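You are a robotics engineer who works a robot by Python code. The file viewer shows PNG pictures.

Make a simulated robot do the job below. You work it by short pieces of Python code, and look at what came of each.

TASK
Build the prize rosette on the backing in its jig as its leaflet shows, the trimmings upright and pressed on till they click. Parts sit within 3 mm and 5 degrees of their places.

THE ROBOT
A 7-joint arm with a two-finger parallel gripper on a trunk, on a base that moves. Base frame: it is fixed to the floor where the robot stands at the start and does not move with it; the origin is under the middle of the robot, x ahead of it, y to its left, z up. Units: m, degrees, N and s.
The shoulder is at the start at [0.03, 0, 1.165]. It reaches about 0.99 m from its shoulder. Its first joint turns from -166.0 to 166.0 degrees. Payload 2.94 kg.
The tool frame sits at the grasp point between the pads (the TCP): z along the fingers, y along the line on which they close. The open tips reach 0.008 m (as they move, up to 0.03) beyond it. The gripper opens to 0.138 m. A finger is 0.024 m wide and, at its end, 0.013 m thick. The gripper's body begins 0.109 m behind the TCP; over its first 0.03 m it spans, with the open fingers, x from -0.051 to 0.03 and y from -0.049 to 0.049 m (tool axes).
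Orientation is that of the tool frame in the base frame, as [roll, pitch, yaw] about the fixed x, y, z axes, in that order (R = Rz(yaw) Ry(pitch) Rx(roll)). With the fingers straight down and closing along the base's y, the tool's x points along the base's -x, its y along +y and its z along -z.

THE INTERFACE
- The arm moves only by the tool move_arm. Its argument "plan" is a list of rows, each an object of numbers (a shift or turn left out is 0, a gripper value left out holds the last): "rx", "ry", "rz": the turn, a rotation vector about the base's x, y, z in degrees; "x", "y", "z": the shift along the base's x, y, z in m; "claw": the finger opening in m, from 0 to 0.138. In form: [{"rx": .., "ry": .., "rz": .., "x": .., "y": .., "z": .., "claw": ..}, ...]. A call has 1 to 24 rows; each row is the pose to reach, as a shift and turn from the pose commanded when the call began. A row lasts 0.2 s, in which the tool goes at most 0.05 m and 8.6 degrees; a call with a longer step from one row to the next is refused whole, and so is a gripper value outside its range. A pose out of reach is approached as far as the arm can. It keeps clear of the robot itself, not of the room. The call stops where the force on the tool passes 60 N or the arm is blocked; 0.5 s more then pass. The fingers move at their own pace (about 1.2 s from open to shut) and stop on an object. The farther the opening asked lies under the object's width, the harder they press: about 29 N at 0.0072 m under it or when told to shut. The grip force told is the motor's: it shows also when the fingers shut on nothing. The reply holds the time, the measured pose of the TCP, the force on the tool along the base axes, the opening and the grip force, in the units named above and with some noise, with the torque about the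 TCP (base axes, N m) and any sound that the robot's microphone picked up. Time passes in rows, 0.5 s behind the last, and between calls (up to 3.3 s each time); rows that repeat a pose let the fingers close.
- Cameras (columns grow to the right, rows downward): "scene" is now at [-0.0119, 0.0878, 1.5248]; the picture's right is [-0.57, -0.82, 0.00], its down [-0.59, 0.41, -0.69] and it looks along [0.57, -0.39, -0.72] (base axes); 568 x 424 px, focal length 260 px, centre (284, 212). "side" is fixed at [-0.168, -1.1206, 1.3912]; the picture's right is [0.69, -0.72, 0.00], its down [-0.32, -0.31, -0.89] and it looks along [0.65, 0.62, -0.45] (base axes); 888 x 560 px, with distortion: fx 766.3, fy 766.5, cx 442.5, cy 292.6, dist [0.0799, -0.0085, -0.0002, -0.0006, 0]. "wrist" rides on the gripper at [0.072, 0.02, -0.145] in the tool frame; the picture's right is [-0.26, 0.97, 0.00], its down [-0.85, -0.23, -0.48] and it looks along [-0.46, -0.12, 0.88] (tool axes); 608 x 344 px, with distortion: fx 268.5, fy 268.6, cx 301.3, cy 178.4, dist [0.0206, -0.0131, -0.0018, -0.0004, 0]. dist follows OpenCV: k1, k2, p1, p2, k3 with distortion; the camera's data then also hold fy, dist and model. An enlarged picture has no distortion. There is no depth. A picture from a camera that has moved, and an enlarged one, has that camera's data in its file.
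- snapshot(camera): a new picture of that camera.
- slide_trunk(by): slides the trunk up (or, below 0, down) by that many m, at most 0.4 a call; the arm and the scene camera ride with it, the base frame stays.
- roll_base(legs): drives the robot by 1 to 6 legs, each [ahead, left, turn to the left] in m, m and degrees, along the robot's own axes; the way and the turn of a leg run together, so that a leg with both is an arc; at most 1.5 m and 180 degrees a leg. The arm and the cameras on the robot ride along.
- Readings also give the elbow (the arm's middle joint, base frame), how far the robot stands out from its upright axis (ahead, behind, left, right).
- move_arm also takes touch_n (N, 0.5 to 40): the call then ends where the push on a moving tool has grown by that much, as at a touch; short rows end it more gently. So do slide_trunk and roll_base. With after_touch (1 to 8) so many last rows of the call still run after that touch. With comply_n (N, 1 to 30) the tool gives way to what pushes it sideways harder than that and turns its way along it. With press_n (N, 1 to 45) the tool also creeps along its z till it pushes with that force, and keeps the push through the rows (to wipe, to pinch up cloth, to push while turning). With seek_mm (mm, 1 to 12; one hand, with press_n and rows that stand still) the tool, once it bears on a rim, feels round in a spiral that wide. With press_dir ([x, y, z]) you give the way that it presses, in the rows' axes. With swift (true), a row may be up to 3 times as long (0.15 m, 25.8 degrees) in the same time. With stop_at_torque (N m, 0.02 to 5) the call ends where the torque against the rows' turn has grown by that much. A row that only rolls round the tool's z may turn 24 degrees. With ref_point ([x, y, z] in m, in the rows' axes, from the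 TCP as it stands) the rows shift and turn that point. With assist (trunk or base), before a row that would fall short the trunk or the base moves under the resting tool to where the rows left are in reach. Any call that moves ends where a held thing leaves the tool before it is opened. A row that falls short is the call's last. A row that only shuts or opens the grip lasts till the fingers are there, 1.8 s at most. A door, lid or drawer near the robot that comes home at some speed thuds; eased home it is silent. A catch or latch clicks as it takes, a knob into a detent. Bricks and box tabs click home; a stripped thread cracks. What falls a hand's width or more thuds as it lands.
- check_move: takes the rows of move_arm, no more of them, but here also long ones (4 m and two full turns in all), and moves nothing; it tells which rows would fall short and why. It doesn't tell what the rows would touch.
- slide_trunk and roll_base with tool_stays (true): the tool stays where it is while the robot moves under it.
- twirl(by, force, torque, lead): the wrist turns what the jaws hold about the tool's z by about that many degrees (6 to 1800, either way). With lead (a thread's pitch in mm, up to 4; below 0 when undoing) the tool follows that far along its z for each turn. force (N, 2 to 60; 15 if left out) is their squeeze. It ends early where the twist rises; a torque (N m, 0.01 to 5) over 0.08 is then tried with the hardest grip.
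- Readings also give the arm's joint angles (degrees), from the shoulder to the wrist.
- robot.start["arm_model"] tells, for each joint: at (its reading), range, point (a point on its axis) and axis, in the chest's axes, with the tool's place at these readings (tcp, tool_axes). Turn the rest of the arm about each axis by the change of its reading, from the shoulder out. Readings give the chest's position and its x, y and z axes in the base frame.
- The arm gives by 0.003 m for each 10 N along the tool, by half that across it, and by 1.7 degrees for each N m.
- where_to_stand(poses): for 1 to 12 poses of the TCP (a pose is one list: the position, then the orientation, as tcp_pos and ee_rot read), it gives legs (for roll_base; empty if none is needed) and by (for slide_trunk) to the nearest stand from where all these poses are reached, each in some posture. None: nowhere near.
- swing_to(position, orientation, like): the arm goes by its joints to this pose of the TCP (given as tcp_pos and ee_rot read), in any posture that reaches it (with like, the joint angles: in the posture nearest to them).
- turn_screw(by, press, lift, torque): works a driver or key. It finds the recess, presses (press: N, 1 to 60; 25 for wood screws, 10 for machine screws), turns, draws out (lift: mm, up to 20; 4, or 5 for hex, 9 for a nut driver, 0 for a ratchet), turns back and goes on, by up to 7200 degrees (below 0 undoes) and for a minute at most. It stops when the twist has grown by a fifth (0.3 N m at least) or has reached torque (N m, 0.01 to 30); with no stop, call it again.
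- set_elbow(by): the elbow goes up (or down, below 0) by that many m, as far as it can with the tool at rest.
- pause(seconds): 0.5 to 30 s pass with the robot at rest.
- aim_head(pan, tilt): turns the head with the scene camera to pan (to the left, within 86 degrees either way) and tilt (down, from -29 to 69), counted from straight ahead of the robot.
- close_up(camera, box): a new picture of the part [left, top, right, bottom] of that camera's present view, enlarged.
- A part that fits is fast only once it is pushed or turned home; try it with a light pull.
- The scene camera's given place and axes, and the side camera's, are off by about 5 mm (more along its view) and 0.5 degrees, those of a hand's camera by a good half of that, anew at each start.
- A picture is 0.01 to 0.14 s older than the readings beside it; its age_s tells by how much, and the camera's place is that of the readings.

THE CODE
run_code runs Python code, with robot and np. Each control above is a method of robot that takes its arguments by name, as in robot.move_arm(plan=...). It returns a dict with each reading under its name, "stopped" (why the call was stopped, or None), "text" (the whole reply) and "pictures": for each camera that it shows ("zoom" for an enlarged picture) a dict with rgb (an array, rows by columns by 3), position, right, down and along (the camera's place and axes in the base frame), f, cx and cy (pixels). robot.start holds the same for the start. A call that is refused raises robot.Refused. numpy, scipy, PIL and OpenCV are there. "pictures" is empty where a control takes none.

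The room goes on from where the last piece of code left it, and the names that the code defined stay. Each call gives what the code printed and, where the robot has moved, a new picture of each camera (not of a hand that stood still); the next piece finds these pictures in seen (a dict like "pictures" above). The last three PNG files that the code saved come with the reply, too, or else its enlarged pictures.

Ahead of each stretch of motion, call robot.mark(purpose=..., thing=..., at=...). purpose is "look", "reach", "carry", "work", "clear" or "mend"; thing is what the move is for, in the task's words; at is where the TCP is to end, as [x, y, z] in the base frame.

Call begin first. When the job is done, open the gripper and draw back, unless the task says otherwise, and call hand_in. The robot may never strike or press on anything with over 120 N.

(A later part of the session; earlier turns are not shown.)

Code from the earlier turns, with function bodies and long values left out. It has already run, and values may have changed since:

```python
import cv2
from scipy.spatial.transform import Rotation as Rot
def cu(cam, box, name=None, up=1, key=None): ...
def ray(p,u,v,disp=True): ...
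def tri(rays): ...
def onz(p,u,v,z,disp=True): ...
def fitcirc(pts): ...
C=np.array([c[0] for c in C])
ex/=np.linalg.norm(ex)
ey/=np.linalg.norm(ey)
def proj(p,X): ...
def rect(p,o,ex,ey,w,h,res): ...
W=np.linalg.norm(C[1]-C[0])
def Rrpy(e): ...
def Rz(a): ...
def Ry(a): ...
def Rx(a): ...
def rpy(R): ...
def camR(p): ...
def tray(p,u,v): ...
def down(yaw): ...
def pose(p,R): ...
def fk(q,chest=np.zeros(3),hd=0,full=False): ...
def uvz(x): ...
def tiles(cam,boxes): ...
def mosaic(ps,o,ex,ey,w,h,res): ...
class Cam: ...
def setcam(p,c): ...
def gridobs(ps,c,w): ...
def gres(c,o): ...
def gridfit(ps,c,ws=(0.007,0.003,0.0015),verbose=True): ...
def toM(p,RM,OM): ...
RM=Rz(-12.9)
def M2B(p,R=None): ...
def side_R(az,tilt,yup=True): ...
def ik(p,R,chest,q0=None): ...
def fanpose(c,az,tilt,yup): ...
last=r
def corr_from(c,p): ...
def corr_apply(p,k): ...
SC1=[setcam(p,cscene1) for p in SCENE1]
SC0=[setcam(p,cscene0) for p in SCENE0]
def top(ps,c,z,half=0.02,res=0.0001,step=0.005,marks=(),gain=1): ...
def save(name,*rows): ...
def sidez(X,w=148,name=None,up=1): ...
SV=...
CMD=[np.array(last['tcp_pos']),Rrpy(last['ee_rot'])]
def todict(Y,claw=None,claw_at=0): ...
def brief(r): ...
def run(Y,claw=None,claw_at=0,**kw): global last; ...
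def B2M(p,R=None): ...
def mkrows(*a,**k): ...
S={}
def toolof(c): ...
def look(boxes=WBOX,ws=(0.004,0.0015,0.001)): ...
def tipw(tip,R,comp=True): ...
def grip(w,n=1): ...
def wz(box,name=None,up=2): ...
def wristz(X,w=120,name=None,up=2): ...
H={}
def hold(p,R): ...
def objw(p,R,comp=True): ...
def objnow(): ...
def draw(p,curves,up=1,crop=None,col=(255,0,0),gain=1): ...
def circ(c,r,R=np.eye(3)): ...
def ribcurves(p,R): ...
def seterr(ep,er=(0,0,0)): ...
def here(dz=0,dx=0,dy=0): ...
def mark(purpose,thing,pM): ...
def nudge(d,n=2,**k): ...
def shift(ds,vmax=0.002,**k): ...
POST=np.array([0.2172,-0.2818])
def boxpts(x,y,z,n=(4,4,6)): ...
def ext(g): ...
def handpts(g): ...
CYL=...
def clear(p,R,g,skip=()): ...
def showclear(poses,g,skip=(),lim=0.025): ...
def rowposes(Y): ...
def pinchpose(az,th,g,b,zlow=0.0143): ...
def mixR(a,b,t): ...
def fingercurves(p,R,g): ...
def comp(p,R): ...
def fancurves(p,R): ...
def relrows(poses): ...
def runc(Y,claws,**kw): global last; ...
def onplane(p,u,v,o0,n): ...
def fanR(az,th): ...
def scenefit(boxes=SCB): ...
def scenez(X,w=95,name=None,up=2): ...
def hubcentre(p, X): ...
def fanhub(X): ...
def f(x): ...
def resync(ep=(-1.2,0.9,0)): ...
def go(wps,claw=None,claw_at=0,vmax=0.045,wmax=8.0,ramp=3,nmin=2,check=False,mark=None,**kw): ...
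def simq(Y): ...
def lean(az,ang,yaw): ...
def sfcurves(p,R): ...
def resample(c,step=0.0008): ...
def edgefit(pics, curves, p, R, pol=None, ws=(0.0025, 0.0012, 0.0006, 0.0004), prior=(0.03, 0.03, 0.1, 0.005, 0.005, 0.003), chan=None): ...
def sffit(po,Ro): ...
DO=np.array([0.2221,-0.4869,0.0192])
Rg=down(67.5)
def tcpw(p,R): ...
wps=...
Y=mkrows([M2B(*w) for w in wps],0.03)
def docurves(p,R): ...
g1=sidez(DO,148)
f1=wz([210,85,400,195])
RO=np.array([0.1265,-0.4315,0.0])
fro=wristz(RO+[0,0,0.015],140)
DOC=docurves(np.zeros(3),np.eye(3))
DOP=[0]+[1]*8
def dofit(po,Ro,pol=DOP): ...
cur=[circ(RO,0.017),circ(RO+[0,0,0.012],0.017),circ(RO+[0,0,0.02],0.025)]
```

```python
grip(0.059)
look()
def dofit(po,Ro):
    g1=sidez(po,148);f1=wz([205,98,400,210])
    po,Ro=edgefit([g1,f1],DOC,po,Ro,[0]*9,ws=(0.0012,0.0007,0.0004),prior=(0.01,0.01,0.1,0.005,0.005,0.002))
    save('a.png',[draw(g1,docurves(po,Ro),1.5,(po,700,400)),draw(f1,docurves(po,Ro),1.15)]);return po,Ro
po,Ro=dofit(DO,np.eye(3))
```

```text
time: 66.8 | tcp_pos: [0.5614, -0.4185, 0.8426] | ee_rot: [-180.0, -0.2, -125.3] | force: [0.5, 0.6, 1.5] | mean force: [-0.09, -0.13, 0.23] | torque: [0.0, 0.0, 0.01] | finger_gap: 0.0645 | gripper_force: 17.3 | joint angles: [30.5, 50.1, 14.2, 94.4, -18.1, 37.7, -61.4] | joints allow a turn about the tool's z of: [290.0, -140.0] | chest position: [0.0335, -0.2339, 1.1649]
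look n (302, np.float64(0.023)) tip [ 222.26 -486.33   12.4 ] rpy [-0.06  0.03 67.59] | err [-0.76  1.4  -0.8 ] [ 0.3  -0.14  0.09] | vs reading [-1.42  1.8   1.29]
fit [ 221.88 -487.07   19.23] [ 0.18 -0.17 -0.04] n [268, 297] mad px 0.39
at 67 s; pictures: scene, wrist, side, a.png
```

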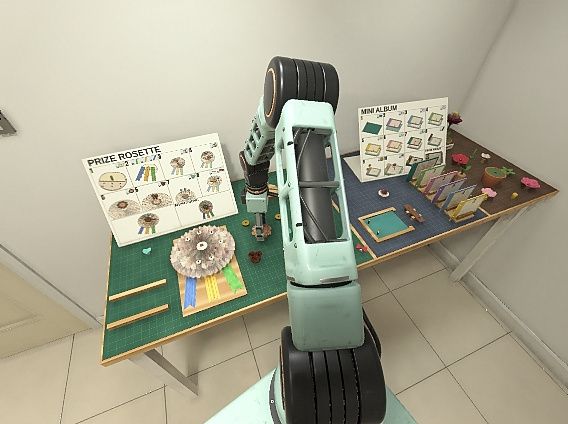

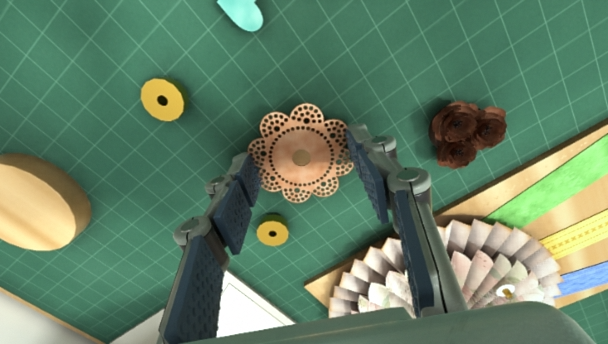

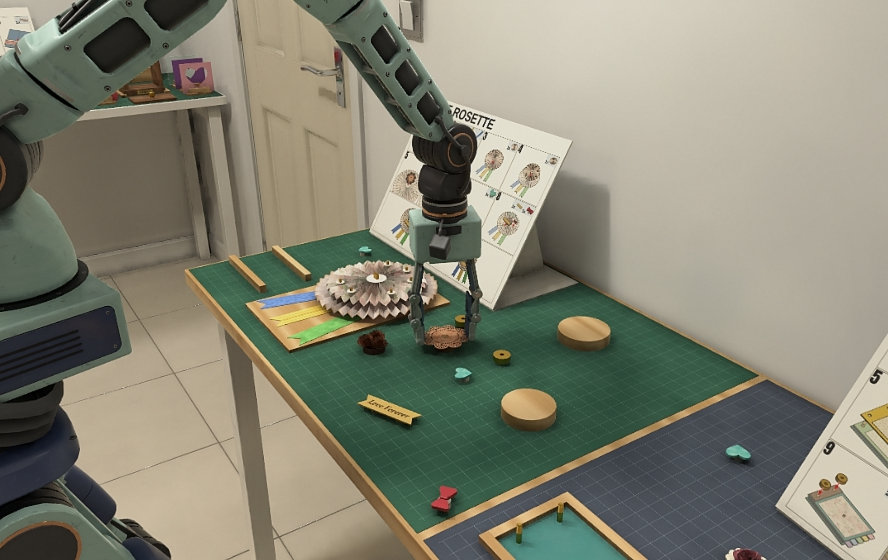

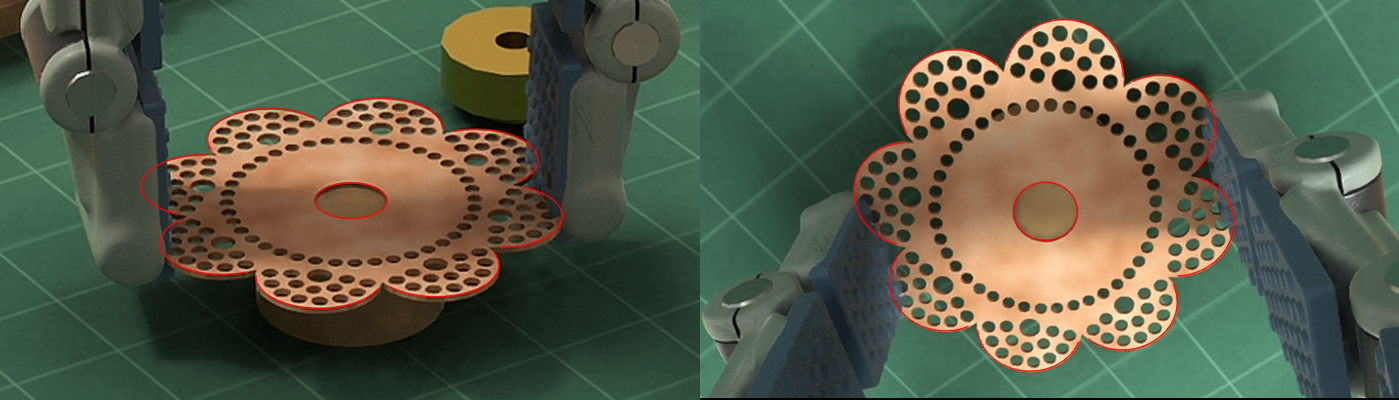

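```python
hold([0.22195,-0.48705,0.0192],np.eye(3))
seterr([0,1.4,-0.3],[0.38,-0.14,-0.08])
r=go([objw([0.222,-0.484,0.046],np.eye(3)),objw([0.220,-0.39,0.071],np.eye(3)),objw([POST[0],POST[1]-0.007,0.064],np.eye(3)),objw([*POST,0.0512],np.eye(3))],vmax=0.028,ramp=3.5,mark=('carry','doily',objw([*POST,0.042],np.eye(3))[0]))
look();po,Ro=objnow();print(po*1000,rpy(Ro))
po,Ro=dofit(po,Ro)
```

```text
time: 69.7 | tcp_pos: [0.6038, -0.2171, 0.8737] | ee_rot: [179.9, -0.2, -125.3] | force: [0.3, -0.7, -0.8] | torque: [0.01, 0.0, 0.02] | finger_gap: 0.0645 | gripper_force: 18.1 | joint angles: [8.6, 47.5, 14.8, 92.7, -16.5, 41.9, -40.7] | joints allow a turn about the tool's z of: [260.0, -160.0] | chest position: [0.0335, -0.2339, 1.1649]
look n (210, np.float64(0.023)) tip [ 218.15 -280.92   44.05] rpy [-0.03  0.04 67.58] | err [ 0.65  1.55 -0.65] [ 0.38 -0.11 -0.08] | vs reading [ 0.52  1.3  -0.16]
[ 217.8422 -281.6447   50.846 ] [ 0.0039  0.0254 -0.0031]
fit [ 217.88 -281.66   50.7 ] [-0.43  0.1  -0.06] n [223, 255] mad px 0.47
at 70 s; pictures: scene, wrist, side, a.png
```

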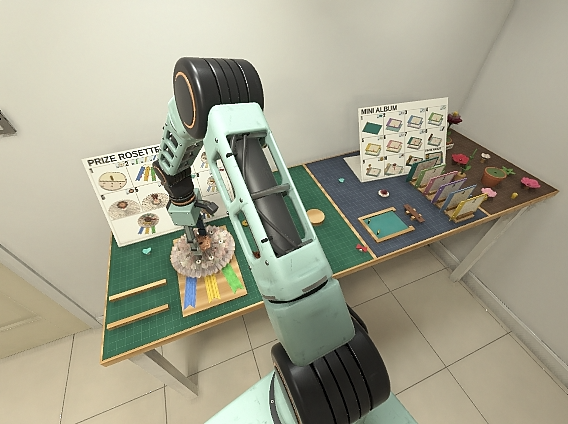

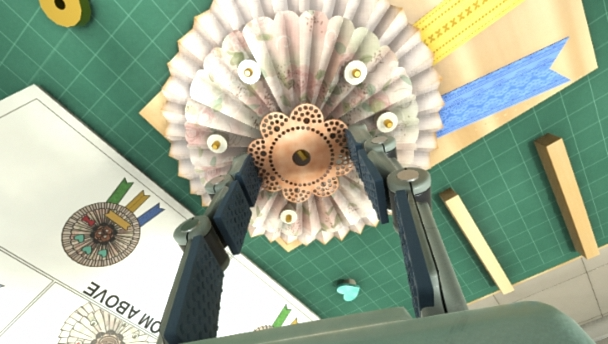

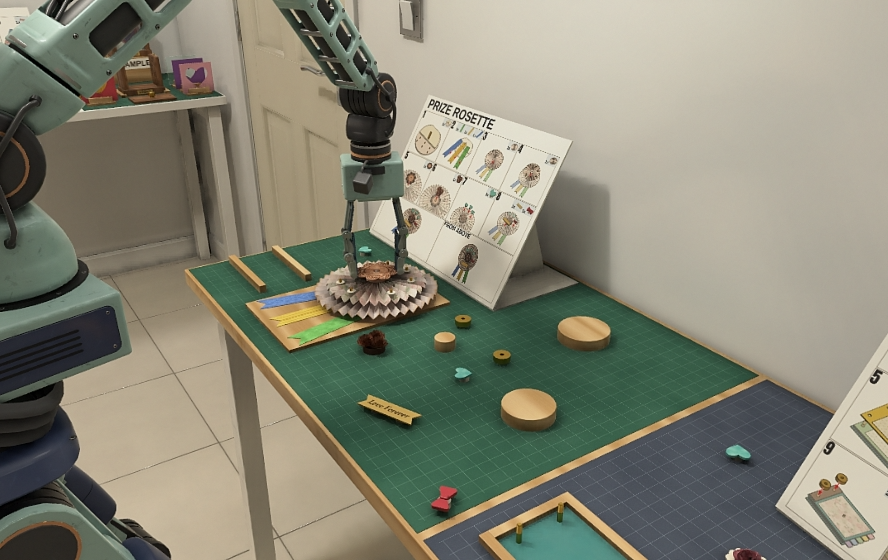

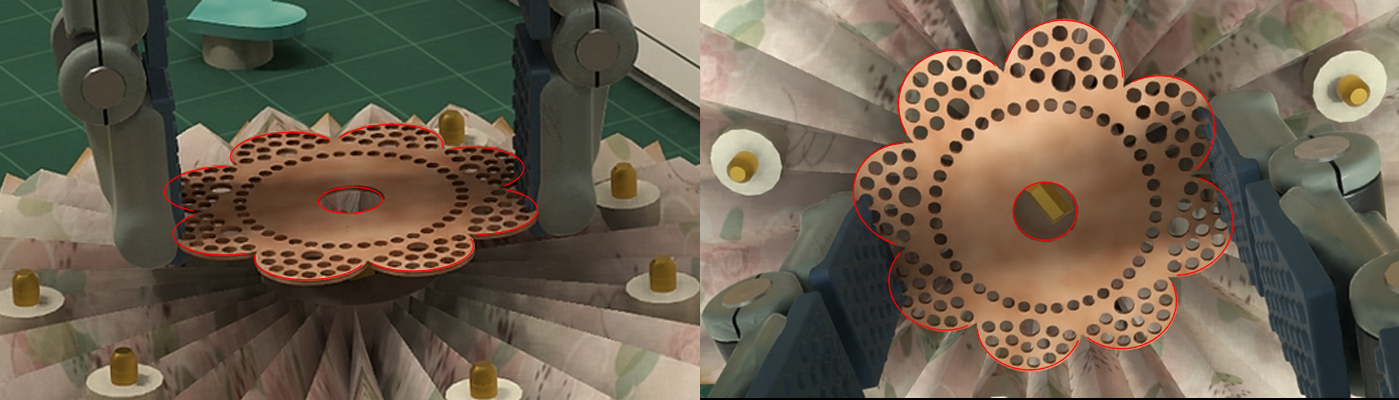

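```python
shift([[-0.0006,-0.0004,-0.002],[-0.0007,-0.0006,-0.0094]],vmax=0.0025,touch_n=2.5)
look();po,Ro=dofit(*objnow())
RO=np.array([0.1288,-0.4332,0.0])
cur=[circ(RO,0.017),circ(RO+[0,0,0.012],0.017)]
sc=[p for p in SC1 if (proj(p,RO)>20).all() and (proj(p,RO)<[548,404]).all()][0]
save('b.png',[draw(SV['rose'],cur,2,(RO+[0,0,0.015],500,420),gain=2),draw(fro,cur,1.2,(RO+[0,0,0.015],500,420),gain=2),draw(sc,cur,4.5,(RO+[0,0,0.015],500,420),gain=2)],[top(fro,RO,0.019,0.025,0.0001,gain=2,marks=[RO[:2]]),top(sc,RO,0.019,0.025,0.0001,gain=2,marks=[RO[:2]])])
```

```text
time: 71.4 | tcp_pos: [0.601, -0.2168, 0.8664] | ee_rot: [179.9, -0.2, -125.3] | force: [0.0, 0.4, 0.9] | torque: [-0.01, -0.01, 0.01] | finger_gap: 0.0645 | gripper_force: 17.4 | joint angles: [9.2, 48.4, 15.6, 92.9, -18.0, 41.2, -39.6] | joints allow a turn about the tool's z of: [260.0, -160.0] | chest position: [0.0335, -0.2339, 1.1647] | stopped in row 5: the force on the tool changed by as much as was asked; the commanded pose now lies on the row's line, as far along as the tool got
look n (196, np.float64(0.027)) tip [ 217.15 -280.65   36.02] rpy [-0.04  0.04 67.59] | err [-0.79  1.3  -0.78] [ 0.38 -0.12 -0.07] | vs reading [0.53 1.21 0.12]
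fit [ 216.72 -281.43   42.67] [-1.09  0.42 -0.08] n [238, 250] mad px 0.47
at 71 s; pictures: scene, wrist, side, a.png, b.png
```

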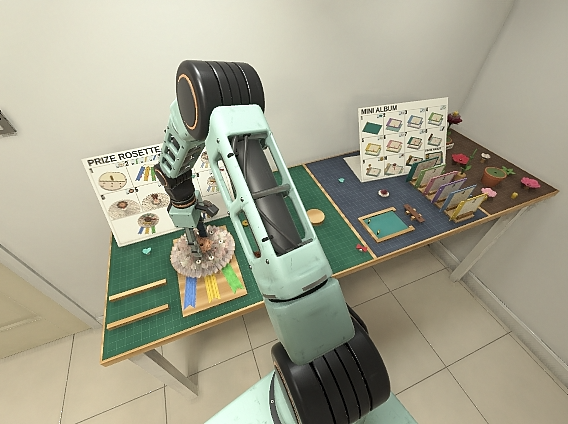

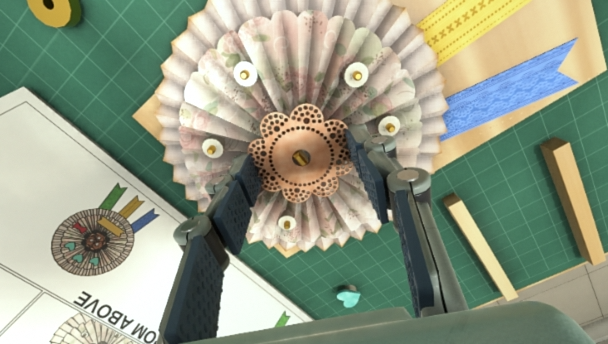

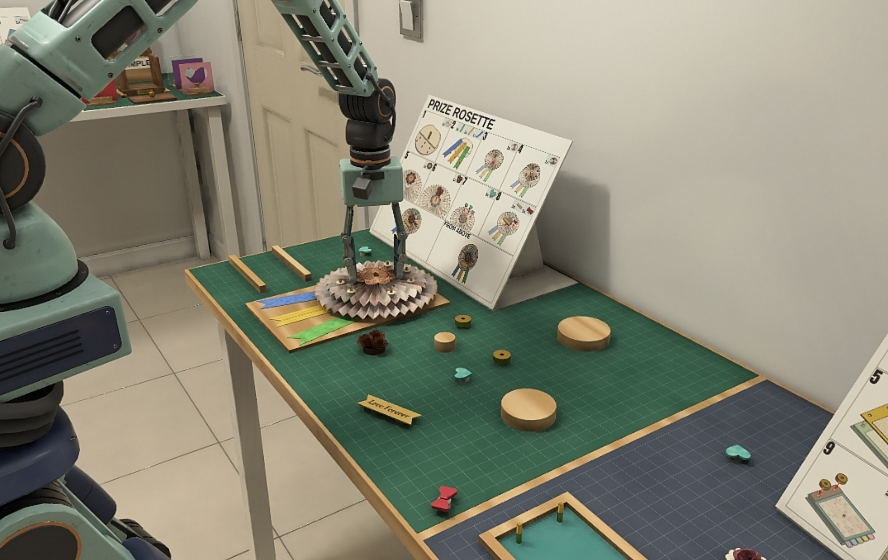

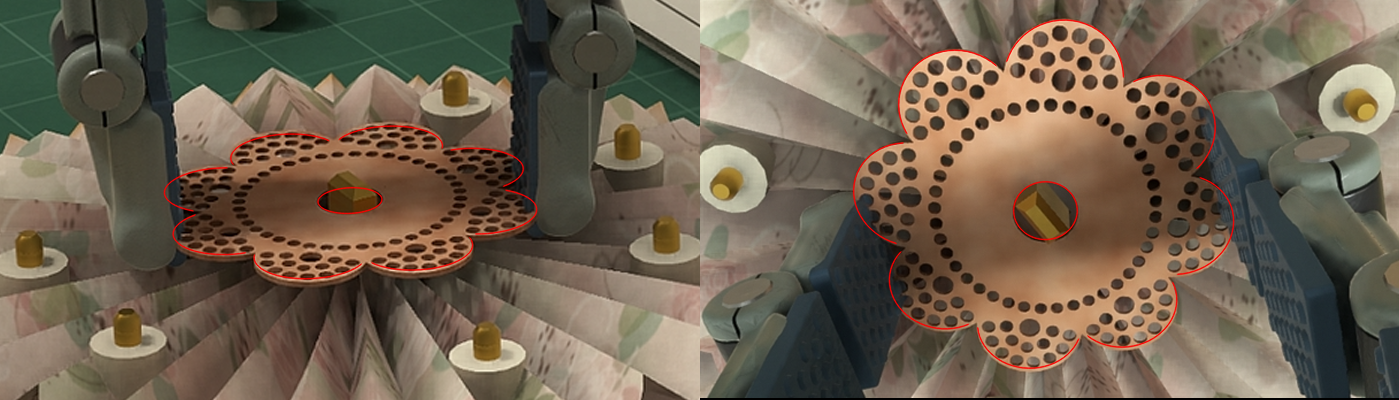

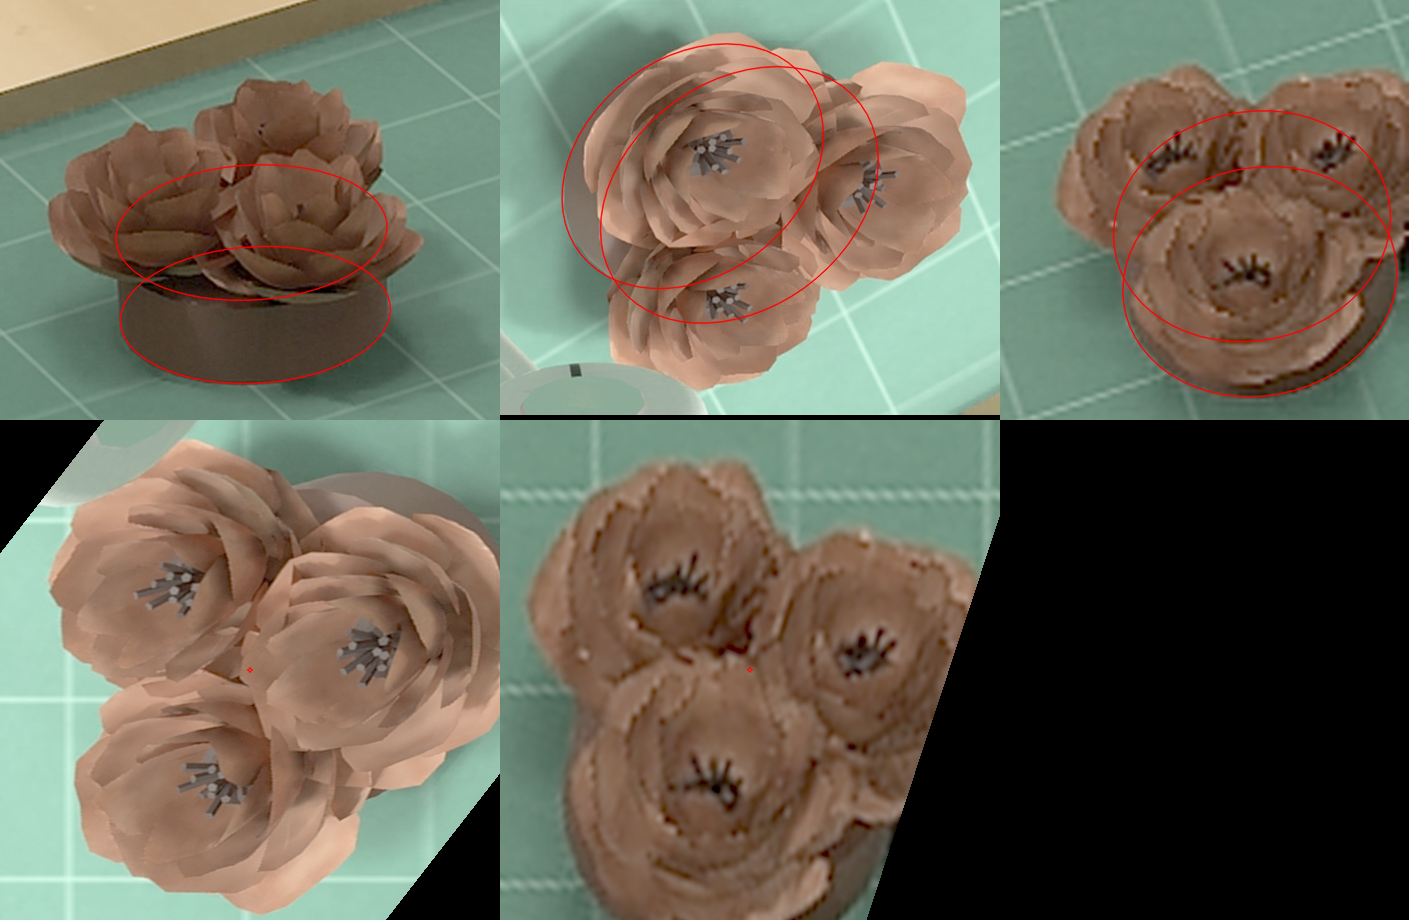

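```python
l=cu('side',[385,155,533,248]);l2=cu('side',[375,200,523,293])
gm=lambda im:(255*(im/255.)**0.6).astype(np.uint8)
i1=rect(l,C[0]+ex*0.191+ey*(H_:=0.3013*0.38+0.003),ex,ey,0.023,0.023,0.00005)
i2=rect(l,C[0]+ex*0.150+ey*(0.3013*0.38+0.037),ex,ey,0.026,0.026,0.000056)
i3=rect(l2,C[0]+ex*(W*0.62+0.042)+ey*(0.3013*0.66+0.038),ex,ey,0.018,0.018,0.00004)
i4=rect(l2,C[0]+ex*(W*0.12+0.056)+ey*(0.3013*0.66+0.024),ex,ey,0.02,0.02,0.000044)
RO=np.array([0.1286,-0.4332,0.0])
s0_=[p for p in SC0 if (proj(p,RO)>50).all() and (proj(p,RO)<[518,374]).all()][0]
s1_=[p for p in SC1 if (proj(p,RO)>50).all() and (proj(p,RO)<[518,374]).all()][0]
save('a.png',[gm(i) for i in (i1,i2,i3,i4)],[draw(s0_,[],6,(RO+[0,0,0.015],500,460),gain=2),draw(s1_,[],5,(RO+[0,0,0.015],500,460),gain=2)])
```

```text
at 71 s; pictures: a.png
```

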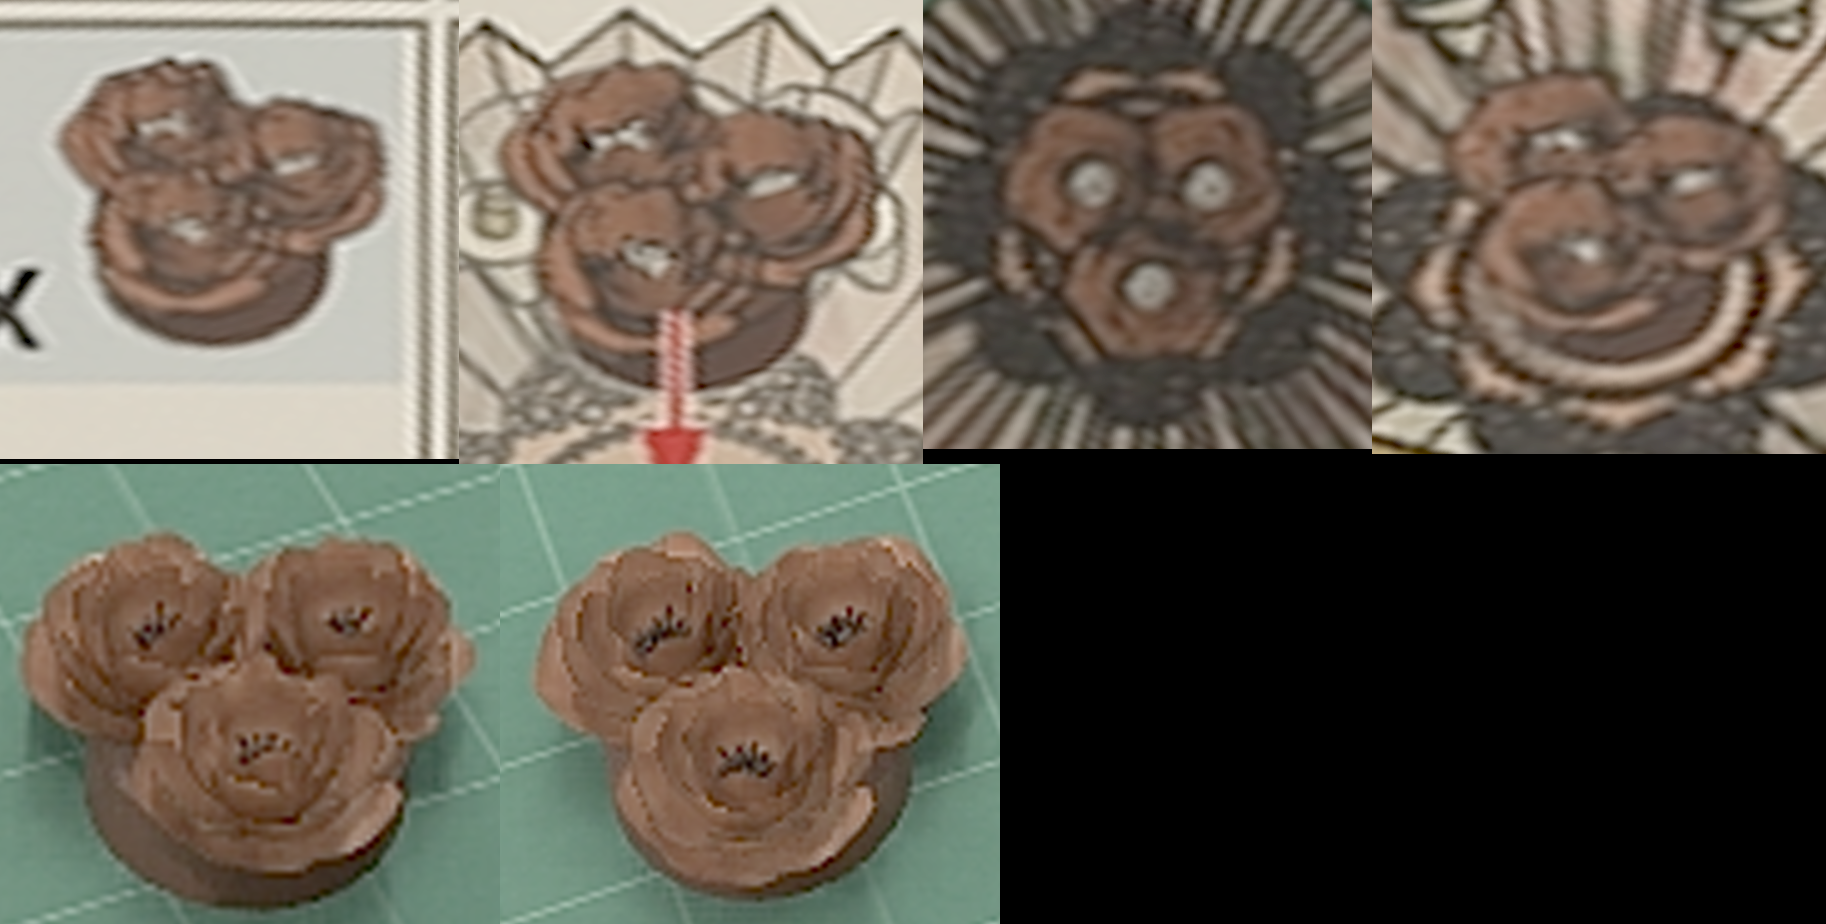

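```python
mark('clear','doily',here(0.02)[0])
grip(0.073)
look();resync((0.4,1.8,0.2));CMD[1]=RM@Rot.from_rotvec([0.38,-0.12,-0.07],degrees=True).as_matrix().T@S['R']
CYL['doily']=(.2221,-.4869,.016,.018)
seterr([-1.3,1.2,-0.4],[0.33,-0.12,0]);Rg=down(71.3)
wps=[here(0.02,-0.001,-0.002),tcpw([0.172,-0.36,0.098],down(69.5)),tcpw([RO[0]+0.002,RO[1]+0.003,0.072],Rg),tcpw([*RO[:2],0.0335],Rg)]
Y=mkrows([M2B(*w) for w in wps],0.026);showclear(rowposes(Y)[1:],0.073,skip=('rose',));print(len(Y))
r=go(wps,vmax=0.026,claw=0.062,claw_at=0.4,mark=('reach','rose cluster'))
look();print(S['p']*1000)
DP=np.array([*POST,0.0377]);g2=sidez(DP,148)
g1=sidez(RO+[0,0,0.015],148);f1=wristz(RO+[0,0,0.015],140)
def rocurves(p,R): return [circ(p,0.017,R)]+[circ(p+R@Rz(a)@[0.0118,0,0.019],0.003,R) for a in (60,-60,180)]
save('a.png',[draw(g1,rocurves(RO,Rz(-18.7)),1.5,(RO+[0,0,0.02],700,500),gain=1.6),draw(f1,rocurves(RO,Rz(-18.7)),1.5,gain=1.6)],[draw(g2,docurves(DP,np.eye(3))+sfcurves(np.array([*POST,0.0365]),np.eye(3))[2:],1.5,(DP,1200,450))])
```

```text
time: 72.0 | tcp_pos: [0.601, -0.2168, 0.8664] | ee_rot: [179.9, -0.2, -125.3] | force: [-0.4, 0.6, -0.6] | mean force: [-0.04, -0.21, -0.25] | torque: [0.01, -0.01, 0.0] | finger_gap: 0.0726 | gripper_force: 0.0 | joint angles: [9.2, 48.4, 15.6, 92.9, -18.0, 41.2, -39.6] | joints allow a turn about the tool's z of: [260.0, -160.0] | chest position: [0.0335, -0.2339, 1.1647]
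look n (193, np.float64(0.024)) tip [ 217.13 -280.63   35.99] rpy [-0.03  0.04 67.6 ] | err [-0.81  1.32 -0.81] [ 0.39 -0.11 -0.07] | vs reading [0.52 1.23 0.19]
{'sf': (16.8, 0), 'table': (6.7, 10)}
12
time: 74.6 | tcp_pos: [0.4822, -0.3447, 0.8357] | ee_rot: [-179.9, 0.0, -121.9] | force: [0.1, 0.3, 0.6] | torque: [-0.01, 0.0, 0.0] | finger_gap: 0.0616 | gripper_force: 0.0 | joint angles: [26.2, 41.8, 13.4, 115.6, -21.5, 24.8, -54.4] | joints allow a turn about the tool's z of: [300.0, -150.0] | chest position: [0.0336, -0.2339, 1.1647]
look n (245, np.float64(0.022)) tip [ 129.23 -432.73    5.74] rpy [-0.06 -0.09 71.02] | err [-0.72  1.64  2.14] [ 0.39 -0.21 -0.28] | vs reading [ 0.25  1.82 -0.1 ]
[ 129.1784 -432.7618   36.0376]
at 75 s; pictures: scene, wrist, side, a.png
```

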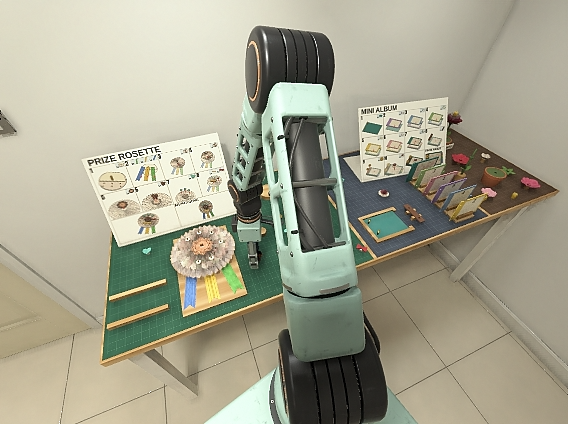

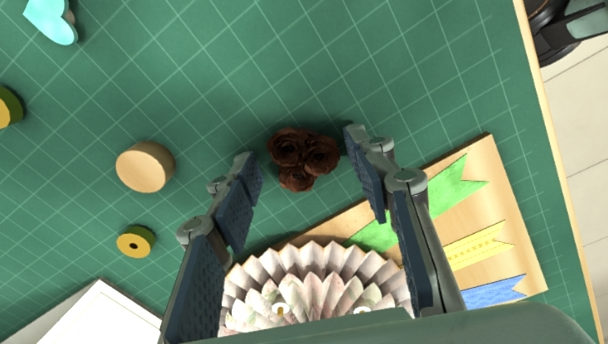

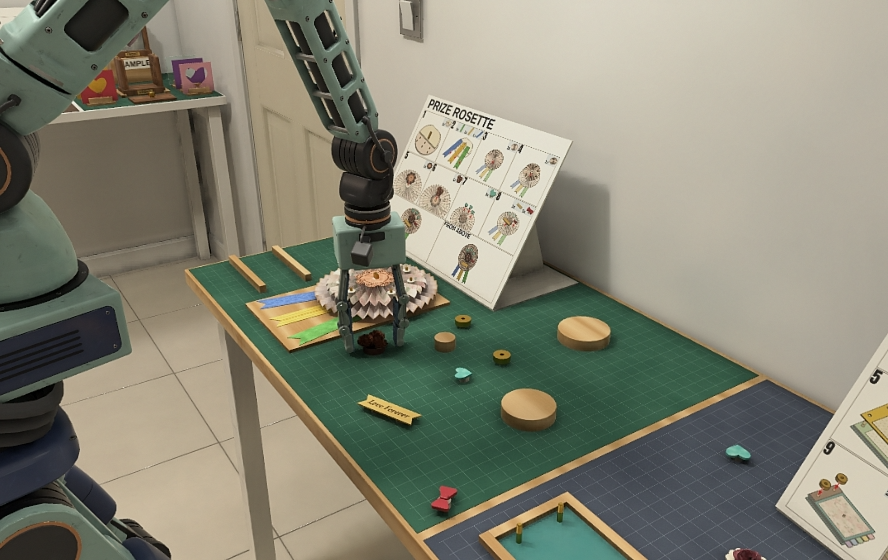

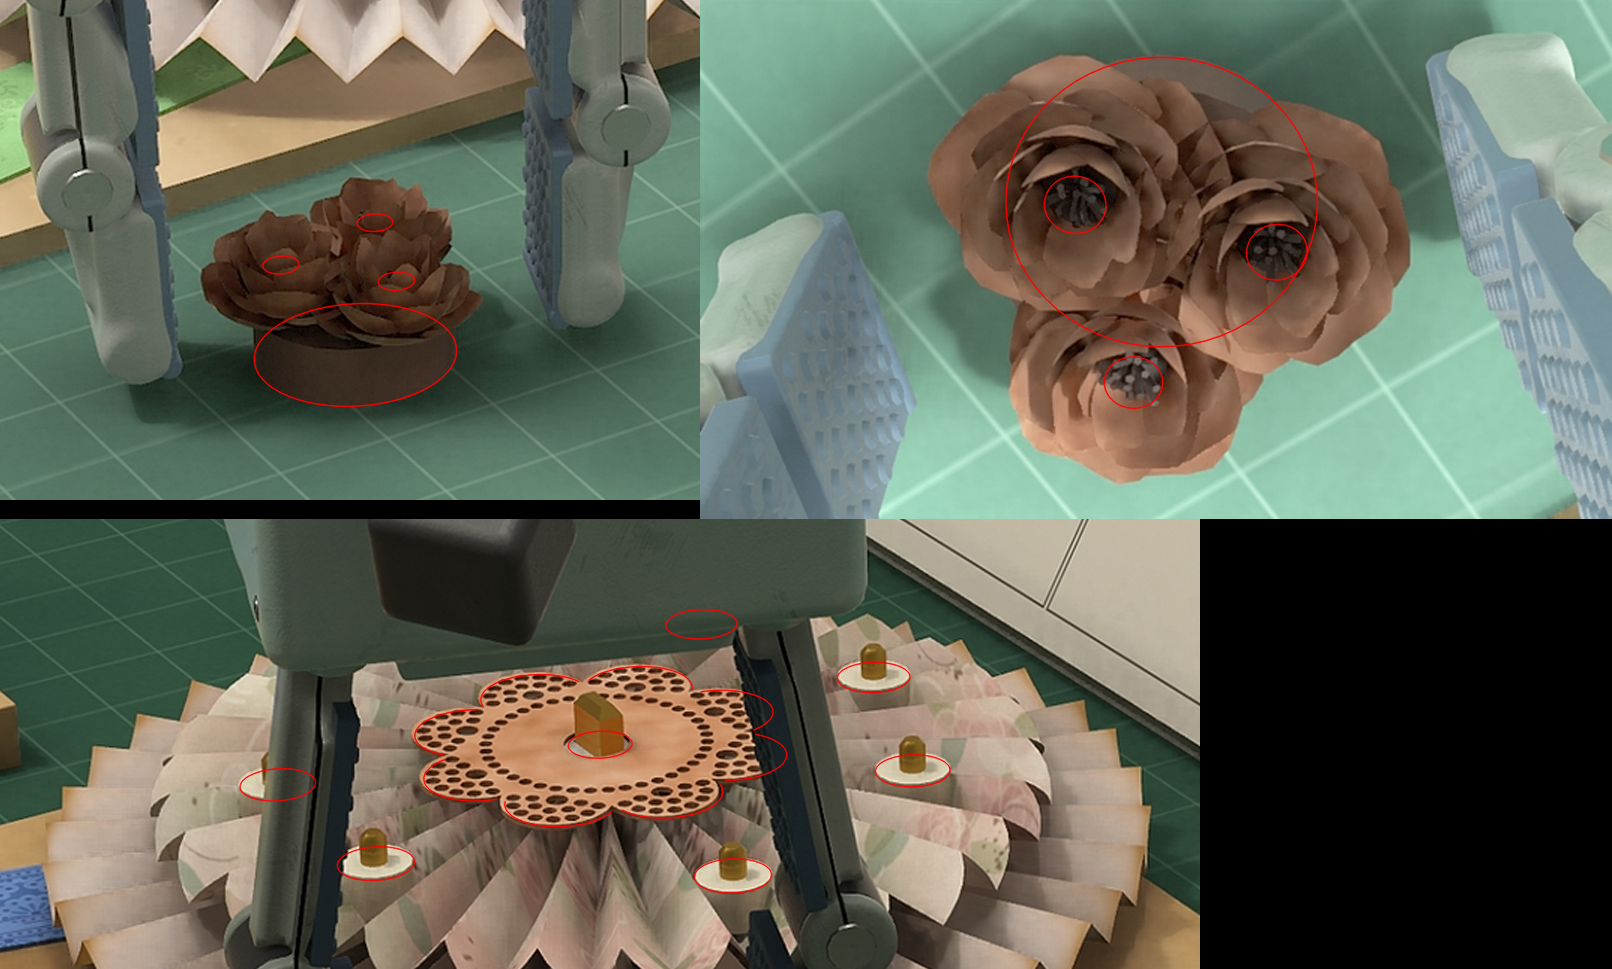

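```python
ref_ro=top(f1,RO,0.018,0.03,0.0001)
nudge([-0.0004,-0.0004,-0.0027],3,claw=0.026)
look()
g1=sidez(RO+[0,0,0.015],148);f1=wristz(RO+[0,0,0.015],140)
def align(ref,img,rad=150):
    a=np.log(ref.astype(np.float32).sum(2)+15);b=np.log(img.astype(np.float32).sum(2)+15)
    hp=lambda a,s:cv2.GaussianBlur(a,(0,0),s)-cv2.GaussianBlur(a,(0,0),s*6)
    m=np.zeros(a.shape,np.uint8);c=np.array(a.shape[::-1])/2;cv2.circle(m,tuple(c.astype(int).tolist()),rad,1,-1)
    Wm=np.eye(2,3,dtype=np.float32)
    for s in (8,4,2): cc,Wm=cv2.findTransformECC(hp(a,s),hp(b,s),Wm,cv2.MOTION_EUCLIDEAN,(3,100,1e-6),m,1)
    d=Wm@np.r_[c,1]-c;return np.array([-d[1],-d[0],0])*1e-4,-np.degrees(np.arctan2(Wm[1,0],Wm[0,0])),cc
d,a_,cc=align(ref_ro,top(f1,RO,0.018,0.03,0.0001));print(d*1000,a_,cc)
po=RO+d;Ro=Rz(-18.7+a_)
save('a.png',[draw(g1,rocurves(po,Ro),1.5,(RO+[0,0,0.02],700,500),gain=1.6),draw(f1,rocurves(po,Ro),1.5,gain=1.6)])
```

```text
time: 75.3 | tcp_pos: [0.4821, -0.3475, 0.8334] | ee_rot: [-179.9, 0.0, -121.9] | force: [-0.1, 0.2, 0.2] | mean force: [-0.21, 0.03, 0.09] | torque: [0.0, -0.02, 0.04] | finger_gap: 0.0419 | gripper_force: 29.0 | joint angles: [26.1, 42.2, 13.2, 115.6, -21.7, 24.5, -54.4] | joints allow a turn about the tool's z of: [300.0, -150.0] | chest position: [0.0335, -0.2339, 1.1647]
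look n (249, np.float64(0.023)) tip [ 128.68 -433.77    2.96] rpy [-0.08 -0.07 71.01] | err [-0.88  1.01  2.06] [ 0.37 -0.22 -0.29] | vs reading [ 1.35  2.2  -0.12]
[ 2.5761 -2.0957  0.    ] 0.4235366 0.91322833015874
at 75 s; pictures: scene, wrist, side, a.png
```

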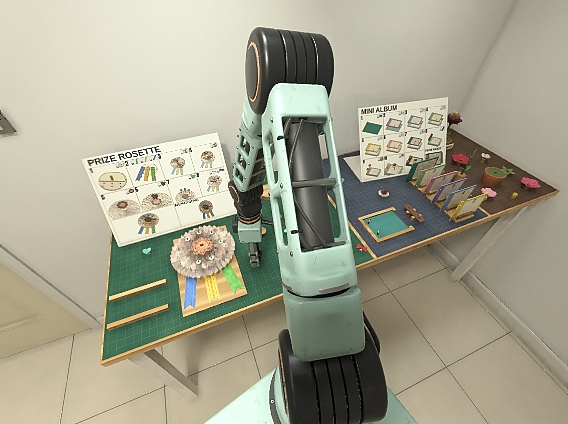

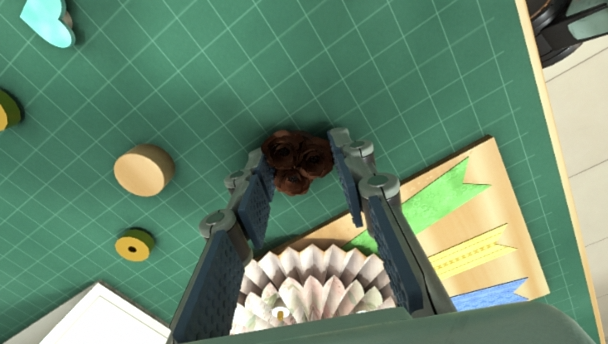

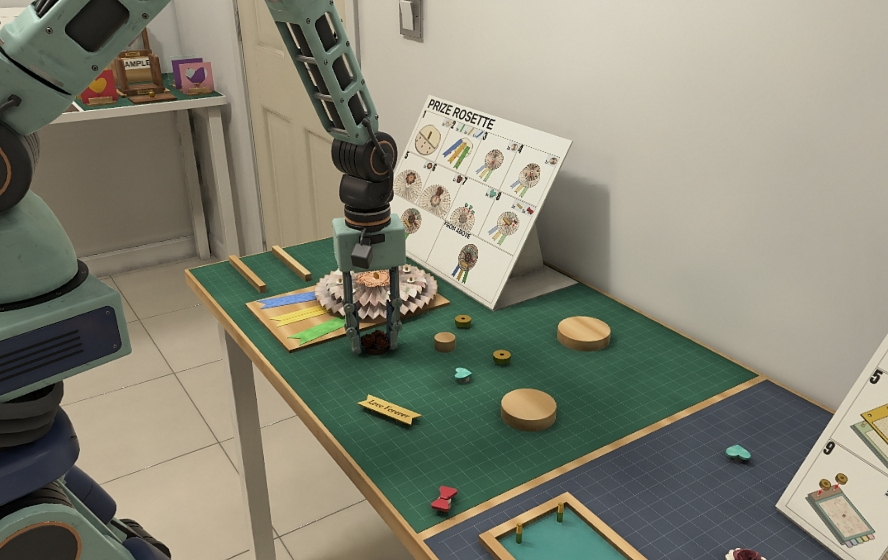

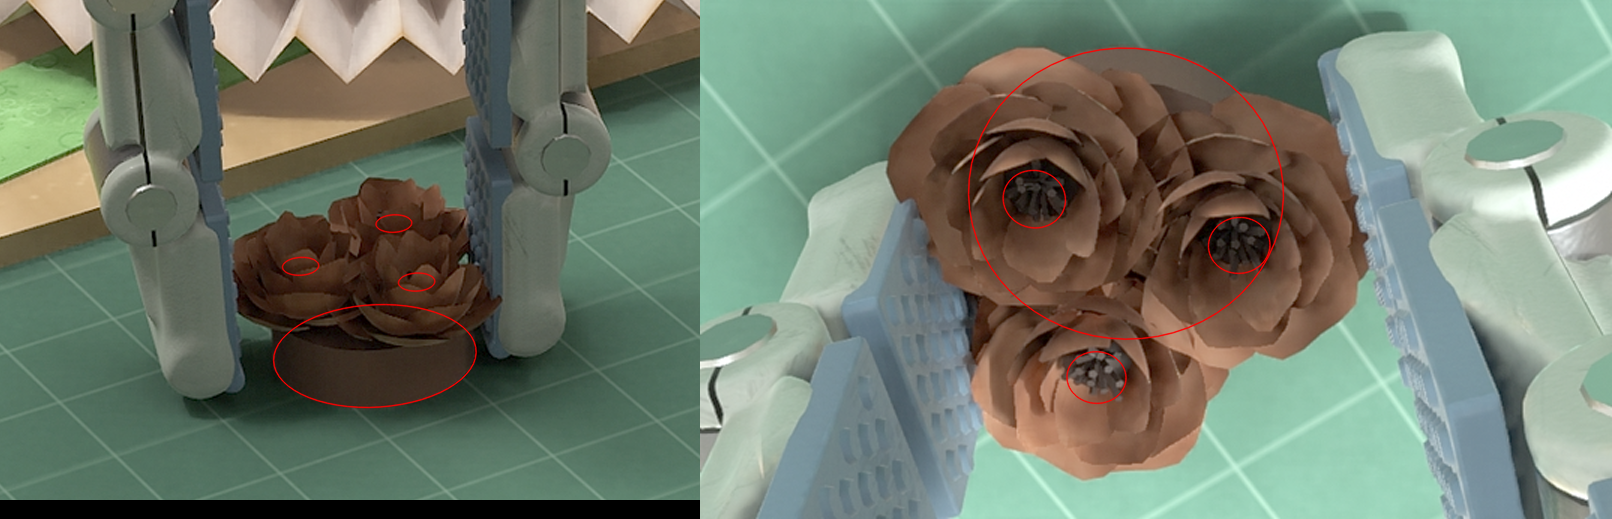

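```python
hold(po+[-0.00015,0.0001,0],Rz(-18.8));print(H['p']*1000)
seterr([0.4,1.5,-0.3],[0.38,-0.14,-0.08])
r=go([objw([0.1315,-0.432,0.032],Rz(-18)),objw([0.165,-0.37,0.066],Rz(-10)),objw([POST[0]-0.003,POST[1]-0.006,0.063],Rz(-0.4)),objw([*POST,0.0502],np.eye(3))],vmax=0.03,ramp=3.5,mark=('carry','rose cluster',objw([*POST,0.038],np.eye(3))[0]))
look();po,Ro=objnow();print(po*1000,rpy(Ro))
def roshow(po,Ro):
    g1=sidez(po+[0,0,0.01],148);f1=wristz(po+[0,0,0.015],140)
    save('a.png',[draw(g1,rocurves(po,Ro),2,(po+[0,0,0.005],800,500),gain=1.6),draw(f1,rocurves(po,Ro),1.3,gain=1.6)])
roshow(po,Ro)
```

```text
[ 0.589  -2.6801 33.2652]
time: 78.0 | tcp_pos: [0.5981, -0.2164, 0.8842] | ee_rot: [-179.7, 0.0, -103.0] | force: [-0.5, -0.2, -0.2] | torque: [-0.01, 0.02, -0.01] | finger_gap: 0.0419 | gripper_force: 28.8 | joint angles: [13.3, 46.7, 21.3, 94.1, -22.8, 43.3, -58.2] | joints allow a turn about the tool's z of: [290.0, -140.0] | chest position: [0.0336, -0.2339, 1.1647]
look n (215, np.float64(0.013)) tip [ 214.38 -281.52   54.91] rpy [-0.24  0.   89.81] | err [0.17 1.23 1.45] [ 0.3  -0.3  -0.08] | vs reading [0.23 2.59 0.17]
[ 217.0696 -282.121    51.9557] [-0.0797 -0.1631 -0.0055]
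at 78 s; pictures: scene, wrist, side, a.png
```

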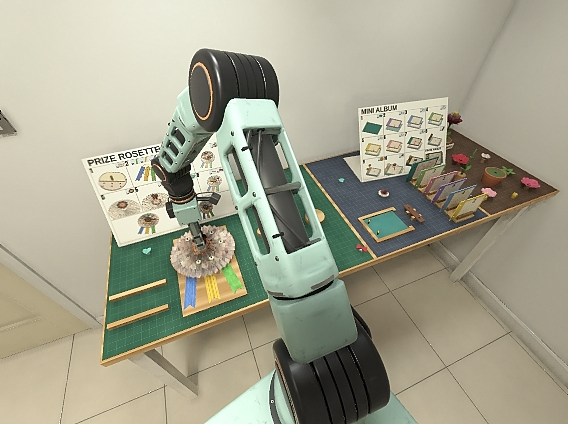

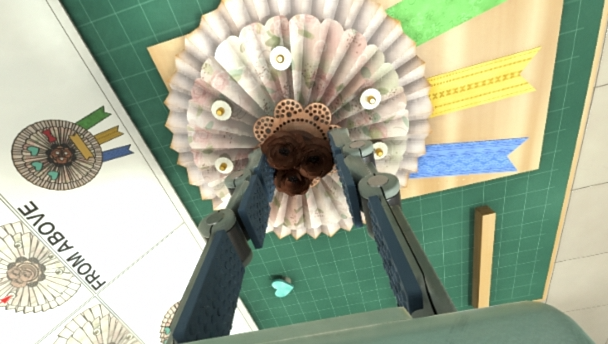

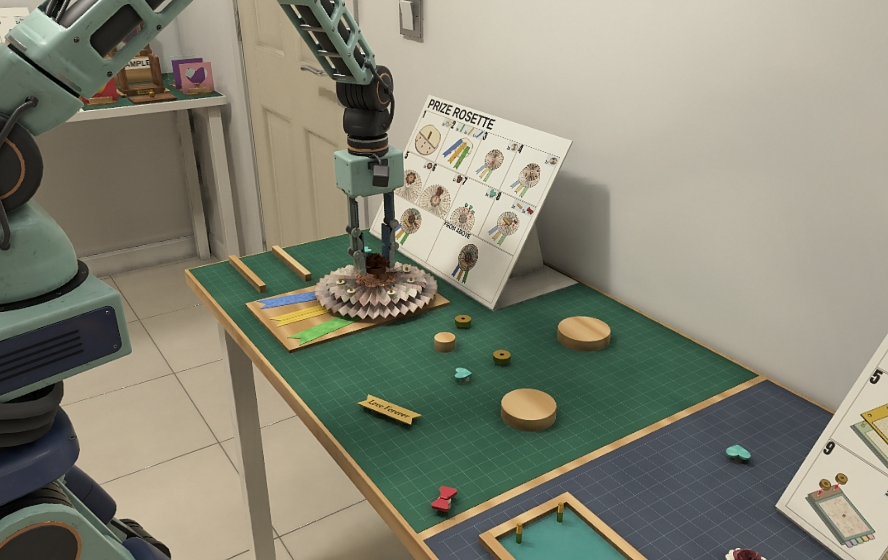

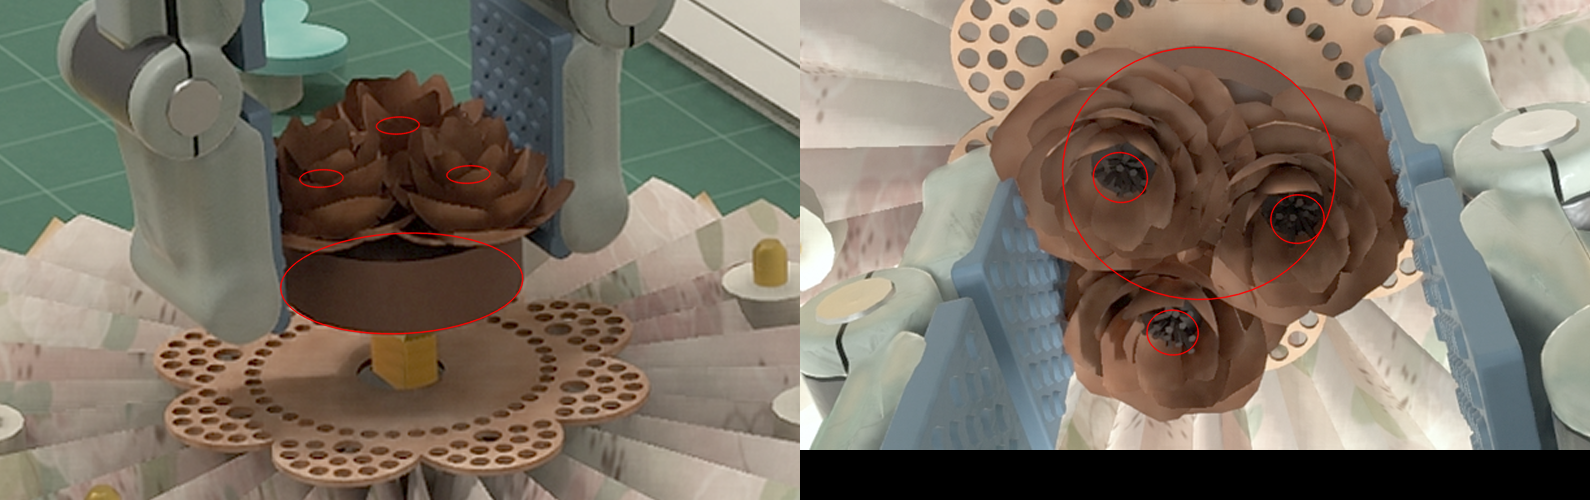

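```python
def push(dz,dxy=(0,0),vmax=0.002,**k):
    # straight down (or up) with a small sideways correction at the start; keeps track of the commanded pose
    p,R=B2M(*CMD);ez=S['ep'][2] if 'ez' not in k else k.pop('ez');Rb=CMD[1].copy()
    ds=[[*dxy,dz]] if abs(dz)<0.004 or not any(dxy) else [[*dxy,np.sign(dz)*0.0015],[*dxy,dz]]
    r=shift(ds,vmax=vmax,**k)
    if r['stopped'] or 'press_n' in k:
        CMD[0]=M2B(p+[*dxy,0]);CMD[0][2]=r['tcp_pos'][2];CMD[1]=Rb;look()
        CMD[0][2]=M2B(S['p'])[2]-ez;S['ep']=S['p']-B2M(CMD[0])
    else: look()
    po,Ro=objnow();print('obj',np.round(po*1000,2),np.round(rpy(Ro),2));return po,Ro
mark('work','rose cluster',objw([*POST,0.0377],np.eye(3))[0])
po,Ro=push(-0.0145,(0.0001,0.0001),vmax=0.0025,touch_n=5)
roshow(po,Ro)
```

```text
time: 79.8 | tcp_pos: [0.5994, -0.2167, 0.8703] | ee_rot: [-179.9, -0.2, -103.0] | force: [0.0, 1.0, 1.8] | torque: [-0.09, 0.15, 0.01] | finger_gap: 0.0419 | gripper_force: 29.4 | joint angles: [12.6, 48.4, 20.6, 93.6, -23.4, 42.3, -57.7] | joints allow a turn about the tool's z of: [290.0, -140.0] | chest position: [0.0333, -0.2337, 1.1647] | heard: snap
look n (193, np.float64(0.014)) tip [ 214.8  -280.99   41.29] rpy [-0.14  0.21 89.77] | err [0.55 1.76 2.33] [ 0.09 -0.2  -0.13] | vs reading [ 0.75  2.43 -0.05]
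obj [ 217.49 -281.6    38.33] [-0.29 -0.06 -0.05]
at 80 s; pictures: scene, wrist, side, a.png
```

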